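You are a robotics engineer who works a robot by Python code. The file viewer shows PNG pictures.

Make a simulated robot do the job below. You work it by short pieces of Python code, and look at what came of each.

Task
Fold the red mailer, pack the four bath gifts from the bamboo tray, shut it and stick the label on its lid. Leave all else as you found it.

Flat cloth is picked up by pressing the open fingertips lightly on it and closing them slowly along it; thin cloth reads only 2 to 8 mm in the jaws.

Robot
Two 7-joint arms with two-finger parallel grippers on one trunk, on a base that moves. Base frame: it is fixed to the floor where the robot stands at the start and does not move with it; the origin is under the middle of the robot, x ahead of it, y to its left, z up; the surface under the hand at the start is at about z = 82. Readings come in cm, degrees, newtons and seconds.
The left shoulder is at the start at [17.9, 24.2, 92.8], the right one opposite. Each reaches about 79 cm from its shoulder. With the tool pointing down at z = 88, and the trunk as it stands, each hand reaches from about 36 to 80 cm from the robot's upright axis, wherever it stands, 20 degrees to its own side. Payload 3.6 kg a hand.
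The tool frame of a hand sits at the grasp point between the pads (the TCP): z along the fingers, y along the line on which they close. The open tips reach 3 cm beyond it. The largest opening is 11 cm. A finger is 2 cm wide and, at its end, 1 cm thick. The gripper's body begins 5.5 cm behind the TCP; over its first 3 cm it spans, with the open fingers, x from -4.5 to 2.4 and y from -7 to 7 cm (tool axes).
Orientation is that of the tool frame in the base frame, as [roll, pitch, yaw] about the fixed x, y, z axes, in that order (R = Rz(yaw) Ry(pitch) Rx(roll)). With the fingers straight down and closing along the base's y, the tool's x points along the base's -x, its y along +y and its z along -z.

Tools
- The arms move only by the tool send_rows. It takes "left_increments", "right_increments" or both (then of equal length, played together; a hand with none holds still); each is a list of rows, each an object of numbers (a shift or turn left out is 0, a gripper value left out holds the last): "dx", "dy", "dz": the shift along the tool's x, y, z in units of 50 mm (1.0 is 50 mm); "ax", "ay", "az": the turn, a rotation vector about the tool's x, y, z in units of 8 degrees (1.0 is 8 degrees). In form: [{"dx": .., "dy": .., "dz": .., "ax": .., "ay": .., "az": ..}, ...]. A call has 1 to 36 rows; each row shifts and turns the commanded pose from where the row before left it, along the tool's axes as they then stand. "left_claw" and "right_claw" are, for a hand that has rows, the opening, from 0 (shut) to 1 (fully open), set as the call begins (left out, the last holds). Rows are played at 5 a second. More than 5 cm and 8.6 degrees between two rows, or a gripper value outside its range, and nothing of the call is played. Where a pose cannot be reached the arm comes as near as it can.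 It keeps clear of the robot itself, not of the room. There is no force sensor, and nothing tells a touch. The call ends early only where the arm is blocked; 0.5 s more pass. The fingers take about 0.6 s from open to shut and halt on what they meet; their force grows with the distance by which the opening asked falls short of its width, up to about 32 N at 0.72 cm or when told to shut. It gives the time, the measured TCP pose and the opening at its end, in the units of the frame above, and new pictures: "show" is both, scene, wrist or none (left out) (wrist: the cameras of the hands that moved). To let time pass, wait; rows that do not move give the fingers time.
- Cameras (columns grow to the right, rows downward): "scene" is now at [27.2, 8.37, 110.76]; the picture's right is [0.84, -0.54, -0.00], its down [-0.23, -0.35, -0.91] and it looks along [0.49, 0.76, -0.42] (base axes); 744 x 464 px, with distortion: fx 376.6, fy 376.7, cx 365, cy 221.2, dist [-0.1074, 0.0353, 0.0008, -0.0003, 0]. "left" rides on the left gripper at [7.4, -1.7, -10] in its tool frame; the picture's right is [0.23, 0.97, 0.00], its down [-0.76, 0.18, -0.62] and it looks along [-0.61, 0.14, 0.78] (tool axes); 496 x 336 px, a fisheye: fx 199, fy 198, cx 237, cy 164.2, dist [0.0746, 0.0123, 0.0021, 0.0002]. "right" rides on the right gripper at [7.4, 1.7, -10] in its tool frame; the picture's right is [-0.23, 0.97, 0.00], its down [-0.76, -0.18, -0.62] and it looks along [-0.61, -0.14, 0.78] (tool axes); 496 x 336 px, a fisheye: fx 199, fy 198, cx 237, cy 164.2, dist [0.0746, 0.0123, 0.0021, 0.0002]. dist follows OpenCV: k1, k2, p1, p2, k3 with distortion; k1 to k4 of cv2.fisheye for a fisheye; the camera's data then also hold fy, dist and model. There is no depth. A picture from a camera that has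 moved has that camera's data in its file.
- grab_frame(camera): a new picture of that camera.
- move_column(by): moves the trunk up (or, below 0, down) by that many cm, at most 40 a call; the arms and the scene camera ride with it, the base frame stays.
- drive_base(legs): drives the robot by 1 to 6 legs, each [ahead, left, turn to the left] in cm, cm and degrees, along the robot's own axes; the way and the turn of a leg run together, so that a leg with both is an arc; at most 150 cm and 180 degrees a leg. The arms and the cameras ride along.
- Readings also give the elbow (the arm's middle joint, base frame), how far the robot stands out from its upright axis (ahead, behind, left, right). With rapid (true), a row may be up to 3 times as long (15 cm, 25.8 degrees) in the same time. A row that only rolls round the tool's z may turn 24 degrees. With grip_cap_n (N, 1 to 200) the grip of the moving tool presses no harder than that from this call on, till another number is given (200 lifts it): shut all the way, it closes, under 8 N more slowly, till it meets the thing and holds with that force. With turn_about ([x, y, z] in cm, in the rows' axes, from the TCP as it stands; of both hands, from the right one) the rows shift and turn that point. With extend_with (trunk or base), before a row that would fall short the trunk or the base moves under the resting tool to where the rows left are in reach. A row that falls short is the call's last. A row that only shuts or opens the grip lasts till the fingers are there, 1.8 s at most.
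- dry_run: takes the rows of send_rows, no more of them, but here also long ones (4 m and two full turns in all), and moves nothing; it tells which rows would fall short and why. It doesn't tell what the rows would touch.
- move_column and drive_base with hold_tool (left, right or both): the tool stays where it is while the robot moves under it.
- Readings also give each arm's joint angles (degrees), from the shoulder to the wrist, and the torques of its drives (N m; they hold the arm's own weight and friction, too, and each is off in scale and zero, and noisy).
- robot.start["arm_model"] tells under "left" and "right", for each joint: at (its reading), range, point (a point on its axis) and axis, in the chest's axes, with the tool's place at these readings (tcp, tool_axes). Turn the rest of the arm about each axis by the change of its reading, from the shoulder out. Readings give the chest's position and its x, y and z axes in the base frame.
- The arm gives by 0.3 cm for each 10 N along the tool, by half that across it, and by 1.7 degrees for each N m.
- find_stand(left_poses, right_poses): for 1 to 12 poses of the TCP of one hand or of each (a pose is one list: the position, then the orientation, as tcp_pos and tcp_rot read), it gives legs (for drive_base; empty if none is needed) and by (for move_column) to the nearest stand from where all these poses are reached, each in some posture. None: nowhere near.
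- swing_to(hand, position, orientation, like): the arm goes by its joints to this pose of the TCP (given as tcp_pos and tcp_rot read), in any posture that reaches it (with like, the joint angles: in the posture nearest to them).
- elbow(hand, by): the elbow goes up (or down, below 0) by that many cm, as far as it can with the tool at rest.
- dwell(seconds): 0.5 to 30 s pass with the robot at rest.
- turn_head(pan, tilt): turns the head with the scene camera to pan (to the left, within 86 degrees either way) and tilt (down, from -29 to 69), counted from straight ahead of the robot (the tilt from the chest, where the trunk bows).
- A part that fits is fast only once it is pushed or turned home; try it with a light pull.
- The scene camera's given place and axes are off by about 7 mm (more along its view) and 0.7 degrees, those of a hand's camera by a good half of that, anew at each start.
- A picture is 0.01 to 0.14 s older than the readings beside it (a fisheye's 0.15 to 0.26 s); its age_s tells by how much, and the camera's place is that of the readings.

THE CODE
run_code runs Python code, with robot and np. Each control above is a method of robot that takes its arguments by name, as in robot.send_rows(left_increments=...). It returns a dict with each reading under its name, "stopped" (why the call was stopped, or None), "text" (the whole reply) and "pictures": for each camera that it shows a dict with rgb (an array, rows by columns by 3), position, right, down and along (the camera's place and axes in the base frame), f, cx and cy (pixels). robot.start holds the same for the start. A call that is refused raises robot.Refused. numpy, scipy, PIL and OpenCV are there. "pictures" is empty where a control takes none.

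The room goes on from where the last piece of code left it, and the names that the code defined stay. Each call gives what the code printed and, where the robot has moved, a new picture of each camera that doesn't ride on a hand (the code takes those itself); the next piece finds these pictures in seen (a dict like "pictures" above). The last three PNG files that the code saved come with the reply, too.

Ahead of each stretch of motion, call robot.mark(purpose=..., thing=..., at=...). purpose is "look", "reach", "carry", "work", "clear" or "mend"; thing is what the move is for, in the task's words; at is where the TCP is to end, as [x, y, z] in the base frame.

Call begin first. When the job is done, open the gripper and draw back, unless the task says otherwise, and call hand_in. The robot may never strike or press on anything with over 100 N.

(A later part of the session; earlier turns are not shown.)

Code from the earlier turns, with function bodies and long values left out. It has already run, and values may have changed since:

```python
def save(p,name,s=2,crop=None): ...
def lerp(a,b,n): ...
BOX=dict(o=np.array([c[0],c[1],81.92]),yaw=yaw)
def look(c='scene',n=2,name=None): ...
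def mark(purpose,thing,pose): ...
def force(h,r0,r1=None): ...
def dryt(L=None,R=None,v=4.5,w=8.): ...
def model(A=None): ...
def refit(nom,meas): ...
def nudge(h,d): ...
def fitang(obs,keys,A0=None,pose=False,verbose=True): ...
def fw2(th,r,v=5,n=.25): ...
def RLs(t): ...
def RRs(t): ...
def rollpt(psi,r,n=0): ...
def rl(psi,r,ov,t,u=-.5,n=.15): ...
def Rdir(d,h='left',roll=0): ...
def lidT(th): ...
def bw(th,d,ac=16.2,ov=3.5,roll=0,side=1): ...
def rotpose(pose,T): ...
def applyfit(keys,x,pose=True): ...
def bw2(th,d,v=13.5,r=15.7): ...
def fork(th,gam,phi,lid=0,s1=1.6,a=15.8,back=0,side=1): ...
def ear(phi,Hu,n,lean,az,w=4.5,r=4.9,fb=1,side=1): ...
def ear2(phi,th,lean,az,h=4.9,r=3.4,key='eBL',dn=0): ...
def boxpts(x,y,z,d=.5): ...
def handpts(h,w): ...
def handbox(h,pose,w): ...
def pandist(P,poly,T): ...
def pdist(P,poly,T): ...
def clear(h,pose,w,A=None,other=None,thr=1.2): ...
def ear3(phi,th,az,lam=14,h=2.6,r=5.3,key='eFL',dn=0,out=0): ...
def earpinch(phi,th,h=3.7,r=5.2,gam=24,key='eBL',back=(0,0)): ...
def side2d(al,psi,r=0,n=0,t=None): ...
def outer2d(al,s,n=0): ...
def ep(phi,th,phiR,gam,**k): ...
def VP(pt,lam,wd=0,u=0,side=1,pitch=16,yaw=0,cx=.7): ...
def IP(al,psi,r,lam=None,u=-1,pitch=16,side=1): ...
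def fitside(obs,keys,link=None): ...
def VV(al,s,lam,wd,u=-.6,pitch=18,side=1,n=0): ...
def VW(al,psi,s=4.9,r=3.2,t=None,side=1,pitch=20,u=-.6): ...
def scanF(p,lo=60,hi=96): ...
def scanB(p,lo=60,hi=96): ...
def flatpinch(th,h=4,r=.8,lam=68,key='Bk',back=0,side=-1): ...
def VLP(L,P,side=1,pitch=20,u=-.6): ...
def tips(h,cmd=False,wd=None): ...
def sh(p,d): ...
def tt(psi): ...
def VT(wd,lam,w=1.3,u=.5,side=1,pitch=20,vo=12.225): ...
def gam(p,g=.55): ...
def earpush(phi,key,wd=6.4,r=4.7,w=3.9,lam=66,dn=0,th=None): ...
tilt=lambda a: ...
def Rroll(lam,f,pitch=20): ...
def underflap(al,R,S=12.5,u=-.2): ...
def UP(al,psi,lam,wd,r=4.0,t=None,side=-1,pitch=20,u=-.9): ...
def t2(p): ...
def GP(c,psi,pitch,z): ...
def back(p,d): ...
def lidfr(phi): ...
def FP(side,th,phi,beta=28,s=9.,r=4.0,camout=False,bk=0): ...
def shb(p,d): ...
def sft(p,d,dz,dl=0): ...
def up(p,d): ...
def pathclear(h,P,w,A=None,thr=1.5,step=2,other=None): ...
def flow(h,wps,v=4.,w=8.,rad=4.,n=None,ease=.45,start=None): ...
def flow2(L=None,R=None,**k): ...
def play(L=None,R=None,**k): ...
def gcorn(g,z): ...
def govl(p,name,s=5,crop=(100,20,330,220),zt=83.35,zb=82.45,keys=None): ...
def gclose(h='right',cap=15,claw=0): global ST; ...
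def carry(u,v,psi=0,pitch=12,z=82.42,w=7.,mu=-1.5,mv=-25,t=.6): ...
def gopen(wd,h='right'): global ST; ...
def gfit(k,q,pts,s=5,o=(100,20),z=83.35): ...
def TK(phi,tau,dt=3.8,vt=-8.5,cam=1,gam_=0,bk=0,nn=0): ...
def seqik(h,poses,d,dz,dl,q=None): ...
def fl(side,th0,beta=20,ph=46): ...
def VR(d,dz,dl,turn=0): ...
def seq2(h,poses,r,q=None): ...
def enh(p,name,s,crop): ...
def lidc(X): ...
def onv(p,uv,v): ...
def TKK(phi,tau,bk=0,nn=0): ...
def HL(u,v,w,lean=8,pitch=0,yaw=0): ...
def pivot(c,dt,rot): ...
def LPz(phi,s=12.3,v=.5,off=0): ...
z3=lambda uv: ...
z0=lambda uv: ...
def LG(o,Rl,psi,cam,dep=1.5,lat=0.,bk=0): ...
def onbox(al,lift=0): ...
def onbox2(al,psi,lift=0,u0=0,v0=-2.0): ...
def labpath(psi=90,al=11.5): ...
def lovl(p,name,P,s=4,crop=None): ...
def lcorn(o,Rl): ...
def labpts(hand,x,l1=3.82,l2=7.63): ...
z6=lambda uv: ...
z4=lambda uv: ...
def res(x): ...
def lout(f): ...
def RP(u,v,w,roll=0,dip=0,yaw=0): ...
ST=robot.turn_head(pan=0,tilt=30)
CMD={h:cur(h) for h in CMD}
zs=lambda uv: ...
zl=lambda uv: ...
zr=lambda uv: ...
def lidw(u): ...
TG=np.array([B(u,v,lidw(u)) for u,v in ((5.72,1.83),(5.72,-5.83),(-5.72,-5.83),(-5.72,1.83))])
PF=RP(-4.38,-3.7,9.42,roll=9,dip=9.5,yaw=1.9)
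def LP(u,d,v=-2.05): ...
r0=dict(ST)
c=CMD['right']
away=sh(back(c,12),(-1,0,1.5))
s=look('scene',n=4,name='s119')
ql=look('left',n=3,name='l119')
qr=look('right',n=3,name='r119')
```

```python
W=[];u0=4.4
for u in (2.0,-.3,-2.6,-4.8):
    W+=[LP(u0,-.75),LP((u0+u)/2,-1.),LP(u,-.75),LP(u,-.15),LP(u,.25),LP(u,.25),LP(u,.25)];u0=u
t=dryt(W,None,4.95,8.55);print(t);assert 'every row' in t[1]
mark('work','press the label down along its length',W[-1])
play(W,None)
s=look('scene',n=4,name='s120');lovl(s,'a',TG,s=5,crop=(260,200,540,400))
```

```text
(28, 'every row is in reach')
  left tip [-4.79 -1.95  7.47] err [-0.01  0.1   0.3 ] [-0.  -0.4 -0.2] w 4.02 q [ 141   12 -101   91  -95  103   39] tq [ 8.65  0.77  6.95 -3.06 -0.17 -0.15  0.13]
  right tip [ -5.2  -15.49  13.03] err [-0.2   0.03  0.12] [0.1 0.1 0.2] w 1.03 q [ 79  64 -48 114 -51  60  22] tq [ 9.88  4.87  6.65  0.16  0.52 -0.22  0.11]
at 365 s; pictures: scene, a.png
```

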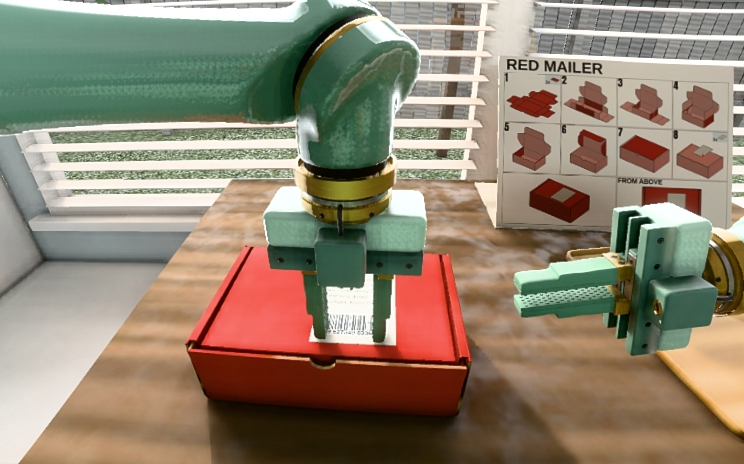

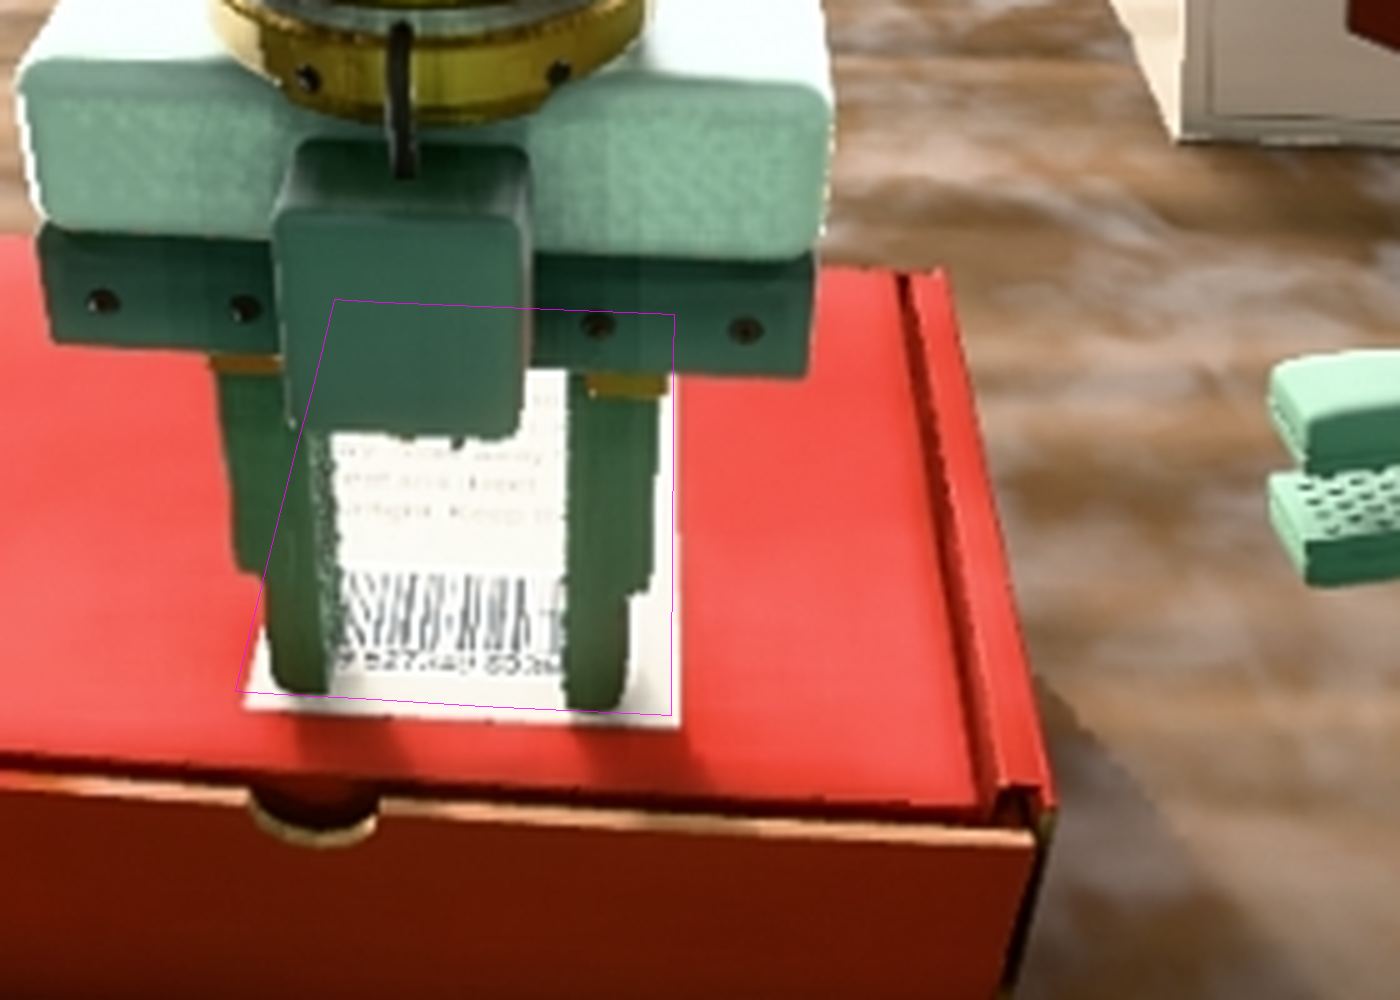

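```python
play([LP(-4.8,-.6),LP(-4.6,-1.)],None)
W=[LP(-4.4,-1.),LP(-4.3,-.9),LP(-4.2,-.7)];u0=None
for u in (-4.2,-1.4,1.4,4.2):
    if u0 is not None: W+=[LP(u0,-.7),LP((u0+u)/2,-1.),LP(u,-.75)]
    W+=[LP(u,-.1)]+[LP(u,.4)]*3;u0=u
r0=dict(ST)
mark('work','press the label down along its middle',W[-1])
play(W,None,lc=0)
print(force('left',r0))
```

```text
left tip [-4.66 -1.99  8.49] err [-0.07  0.05  0.06] [ 0.1 -0.2 -0.4] w 4.02 q [ 142   12 -101   90  -94  105   37] tq [ 9.96  0.94  8.85 -3.87  0.04 -0.07  0.1 ]
  right tip [ -5.13 -15.47  12.89] err [-0.13  0.06 -0.02] [0.1 0.1 0.2] w 1.03 q [ 79  64 -48 114 -51  60  22] tq [ 9.64  5.65  6.48  0.    0.5  -0.23  0.1 ]
  err left [-0.    0.14  0.49] 0.6
  left tip [ 4.21 -1.91  7.73] err [-0.03  0.14  0.49] [-0.  -0.6 -0.2] w 0.01 q [ 138    3 -107   64  -95  108   18] tq [ 8.05  0.78  4.93 -1.94  0.28 -0.01  0.14]
  right tip [ -5.17 -15.64  12.84] err [-0.18 -0.11 -0.07] [0.1 0.1 0.2] w 1.03 q [ 79  64 -48 114 -51  60  22] tq [10.18  5.04  6.6   0.12  0.53 -0.22  0.11]
[ 3.59 -4.55  6.2 ]
at 371 s; pictures: scene
```

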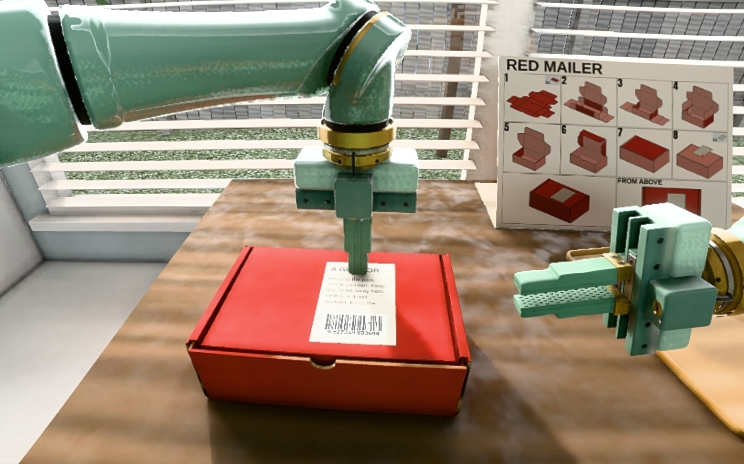

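```python
print(BOX)
Lw=[up(CMD['left'],5), HL(-3,14,21,lean=0)]
Rw=[sh(back(CMD['right'],6),(-3,0,5))]
print([np.round(x[0],1) for x in Lw],[np.round(x[0],1) for x in Rw])
Lp,Rp=flow2(Lw,Rw)
print(len(Lp)); print(np.round([x[0] for x in Lp],1))
print(dryt(Lp,Rp,4.95,8.55))
```

```text
{'o': array([60.  , 66.28, 82.2 ]), 'yaw': np.float64(-9.51475225613632)}
[array([63.8, 63.6, 97.4]), array([ 59.4,  80.6, 106.2])] [array([ 48.4,  43.5, 101.6])]
8
[[ 63.8  63.6  95.1]
 [ 63.4  65.2  98.1]
 [ 62.6  68.3  99.9]
 [ 61.8  71.4 101.5]
 [ 60.9  74.5 103.1]
 [ 60.1  77.6 104.7]
 [ 59.6  79.6 105.7]
 [ 59.4  80.6 106.2]]
(8, 'every row is in reach')
at 371 s; pictures: scene
```

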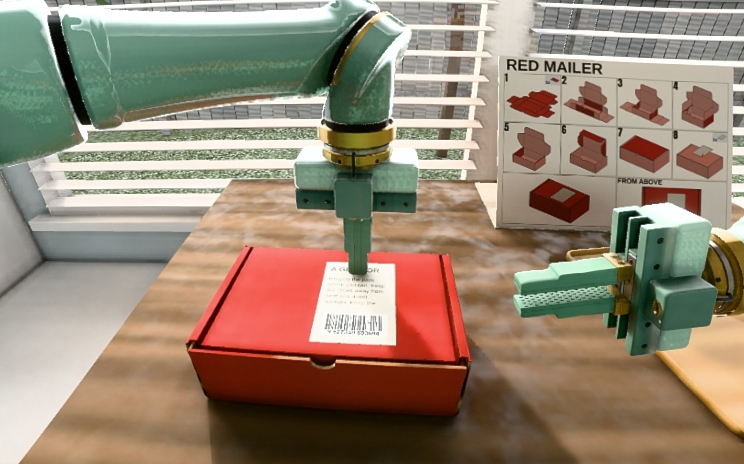

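```python
mark('clear','label on the lid',Lw[-1])
L1=[up(CMD['left'],1.5),up(CMD['left'],4.0)]
play(L1,None)
Lp,Rp=flow2([HL(-3,14,21,lean=0)],Rw)
play(Lp,Rp,lc=1,rc=1)
s=look('scene')
save(s,'final',s=3,crop=(150,190,540,440))
```

```text
left tip [ 4.03 -1.97 11.15] err [-0.18  0.07 -0.09] [ 0.1 -0.2 -0.3] w 0.01 q [ 142    2 -107   59  -94  113   13] tq [11.14  1.54  7.27 -4.19 -0.04 -0.01  0.07]
  right tip [ -5.11 -15.63  12.74] err [-0.12 -0.1  -0.17] [0.1 0.1 0.2] w 1.03 q [ 79  64 -48 114 -51  60  22] tq [ 9.94  5.17  6.57  0.11  0.5  -0.25  0.15]
  left tip [-3.06 14.23 20.86] err [-0.06  0.23 -0.14] [-0.1  0.  -0.3] w 11.0 q [ 159   29 -111   82  -94  124    2] tq [ 9.61 -1.94  7.67 -4.53 -0.09 -0.01  0.1 ]
  right tip [ -7.94 -21.34  18.99] err [-0.15  0.1   0.09] [ 0.1  0.1 -0. ] w 10.98 q [ 81  75 -40 115 -43  69  21] tq [ 8.51  5.62  6.13 -1.12  0.51 -0.24  0.11]
at 374 s; pictures: scene, final.png
```

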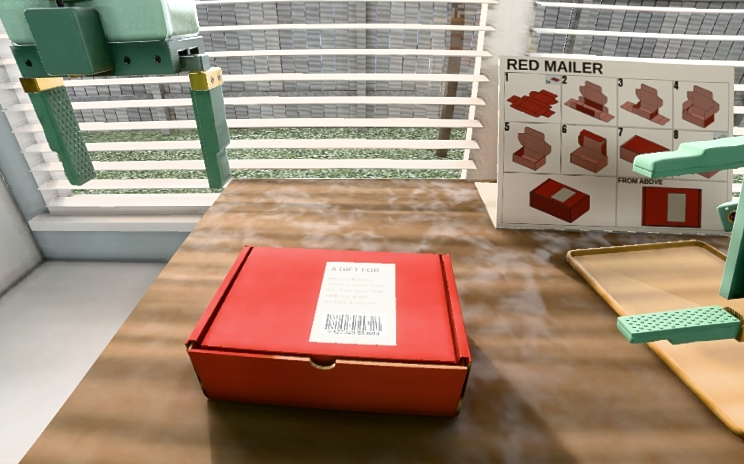

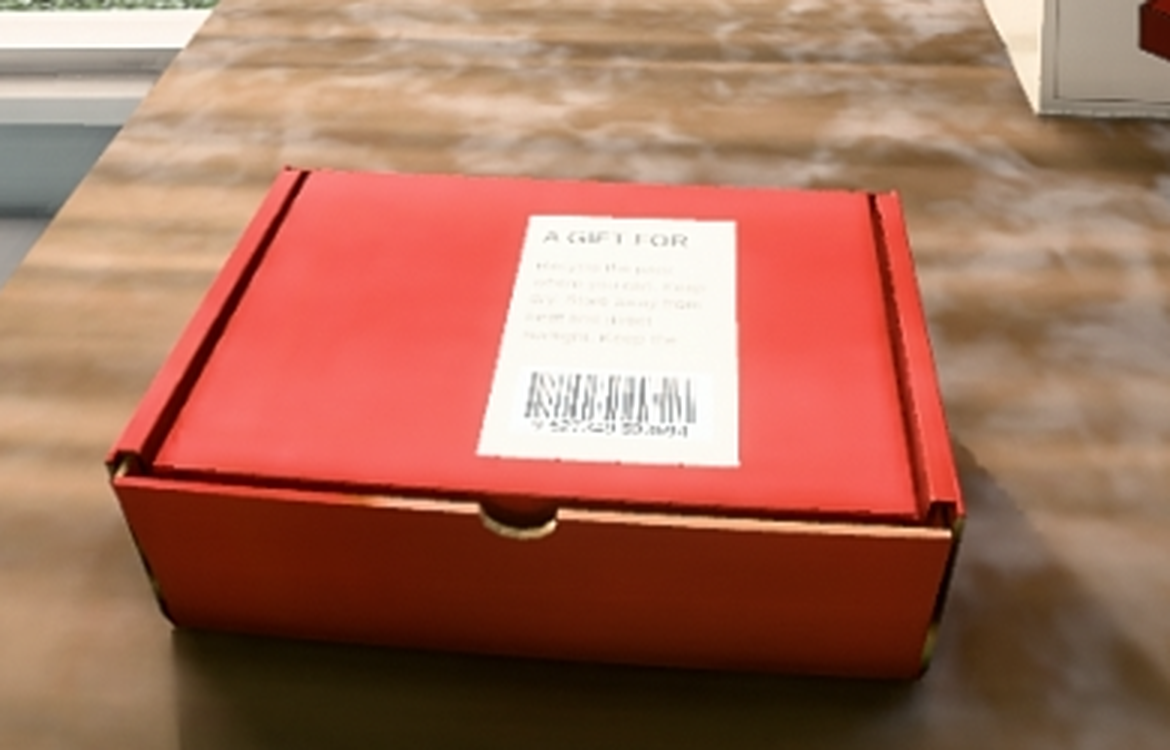

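```python
lovl(s,'a',TG,s=5,crop=(260,200,540,400))
l=look('left'); r=look('right')
save(l,'fl',s=2); save(r,'fr',s=2)
```

```text
at 374 s; pictures: a.png, fl.png, fr.png
```

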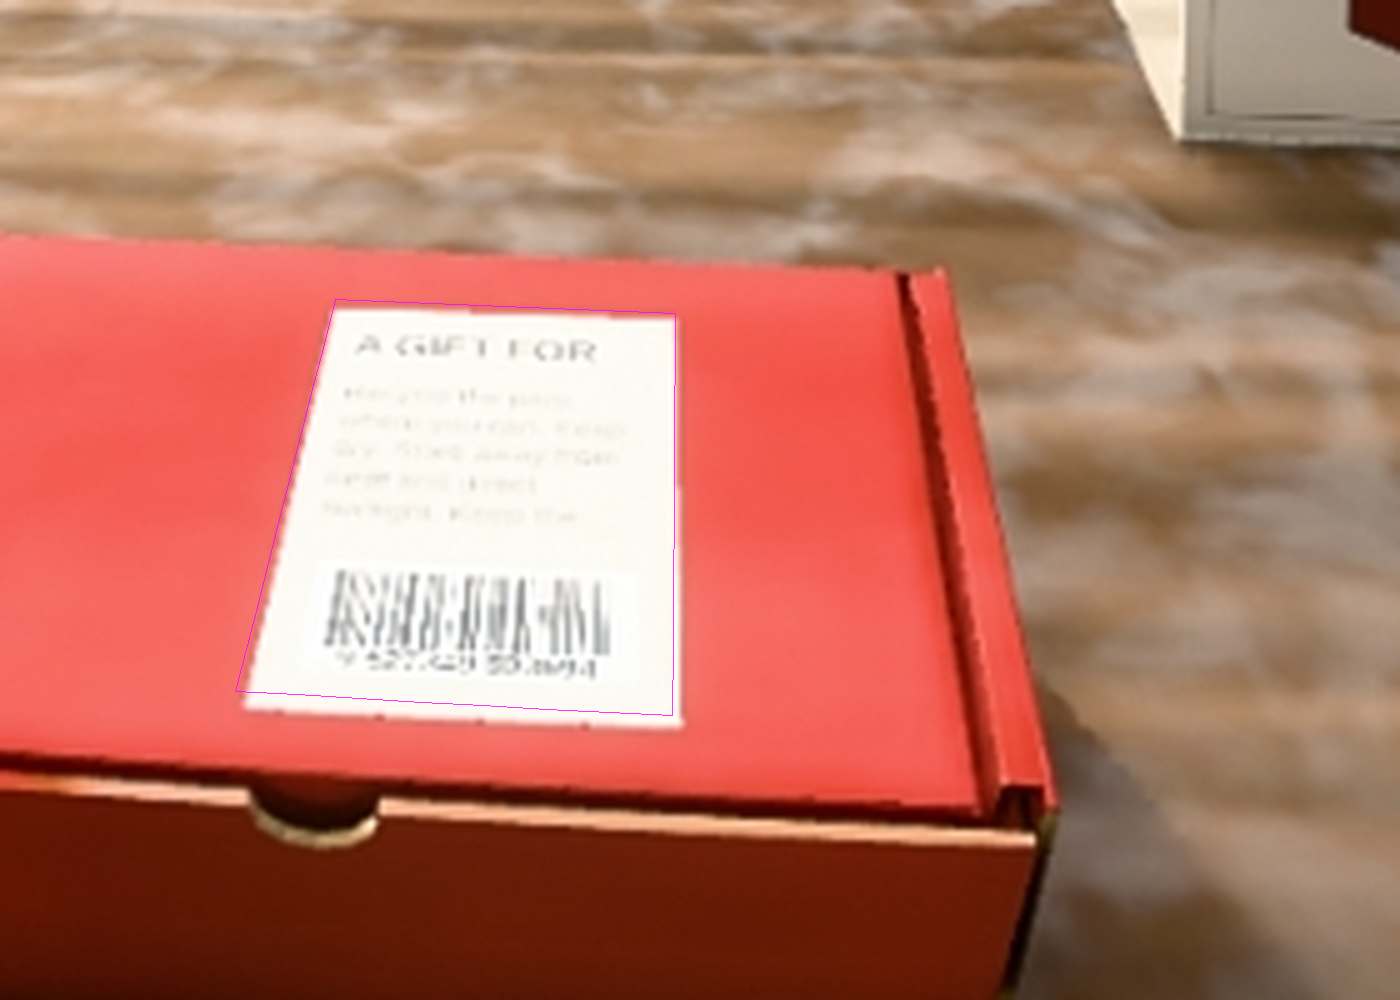

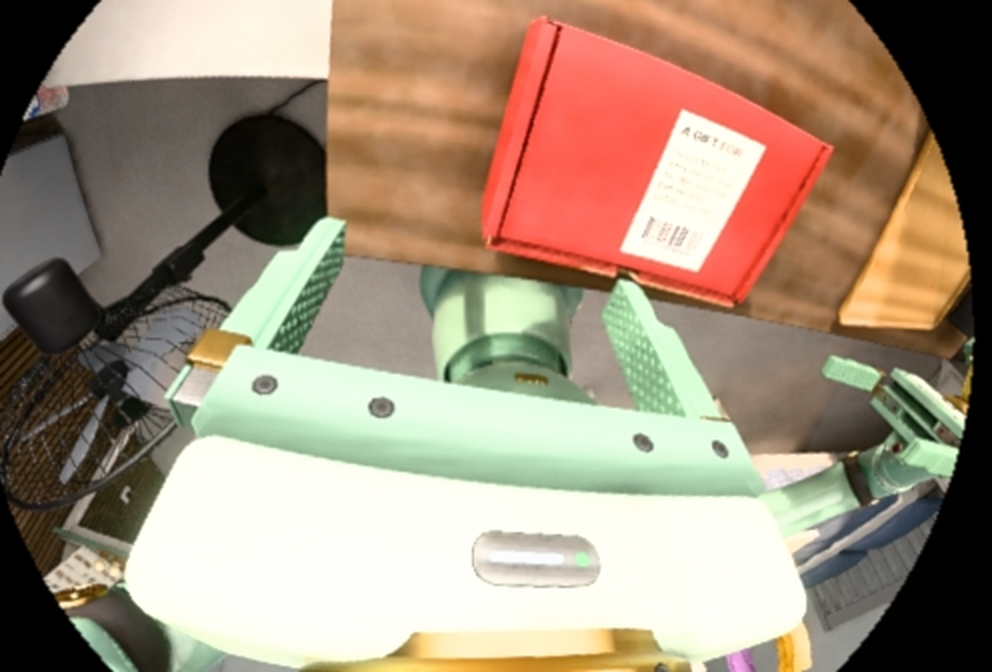

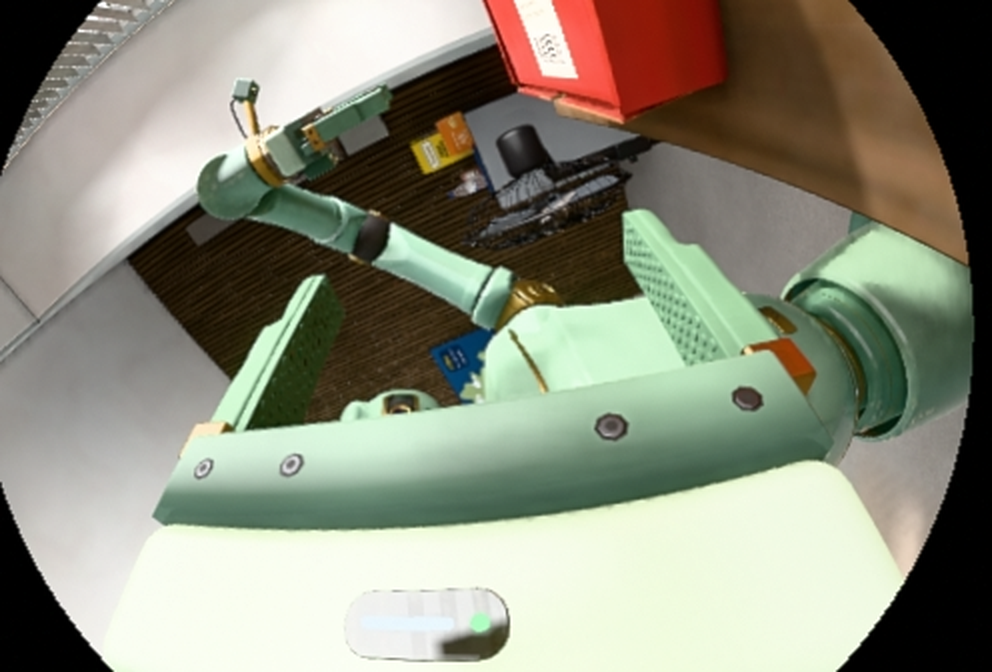

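Request:
hand_in()

```text
Handed in.
```

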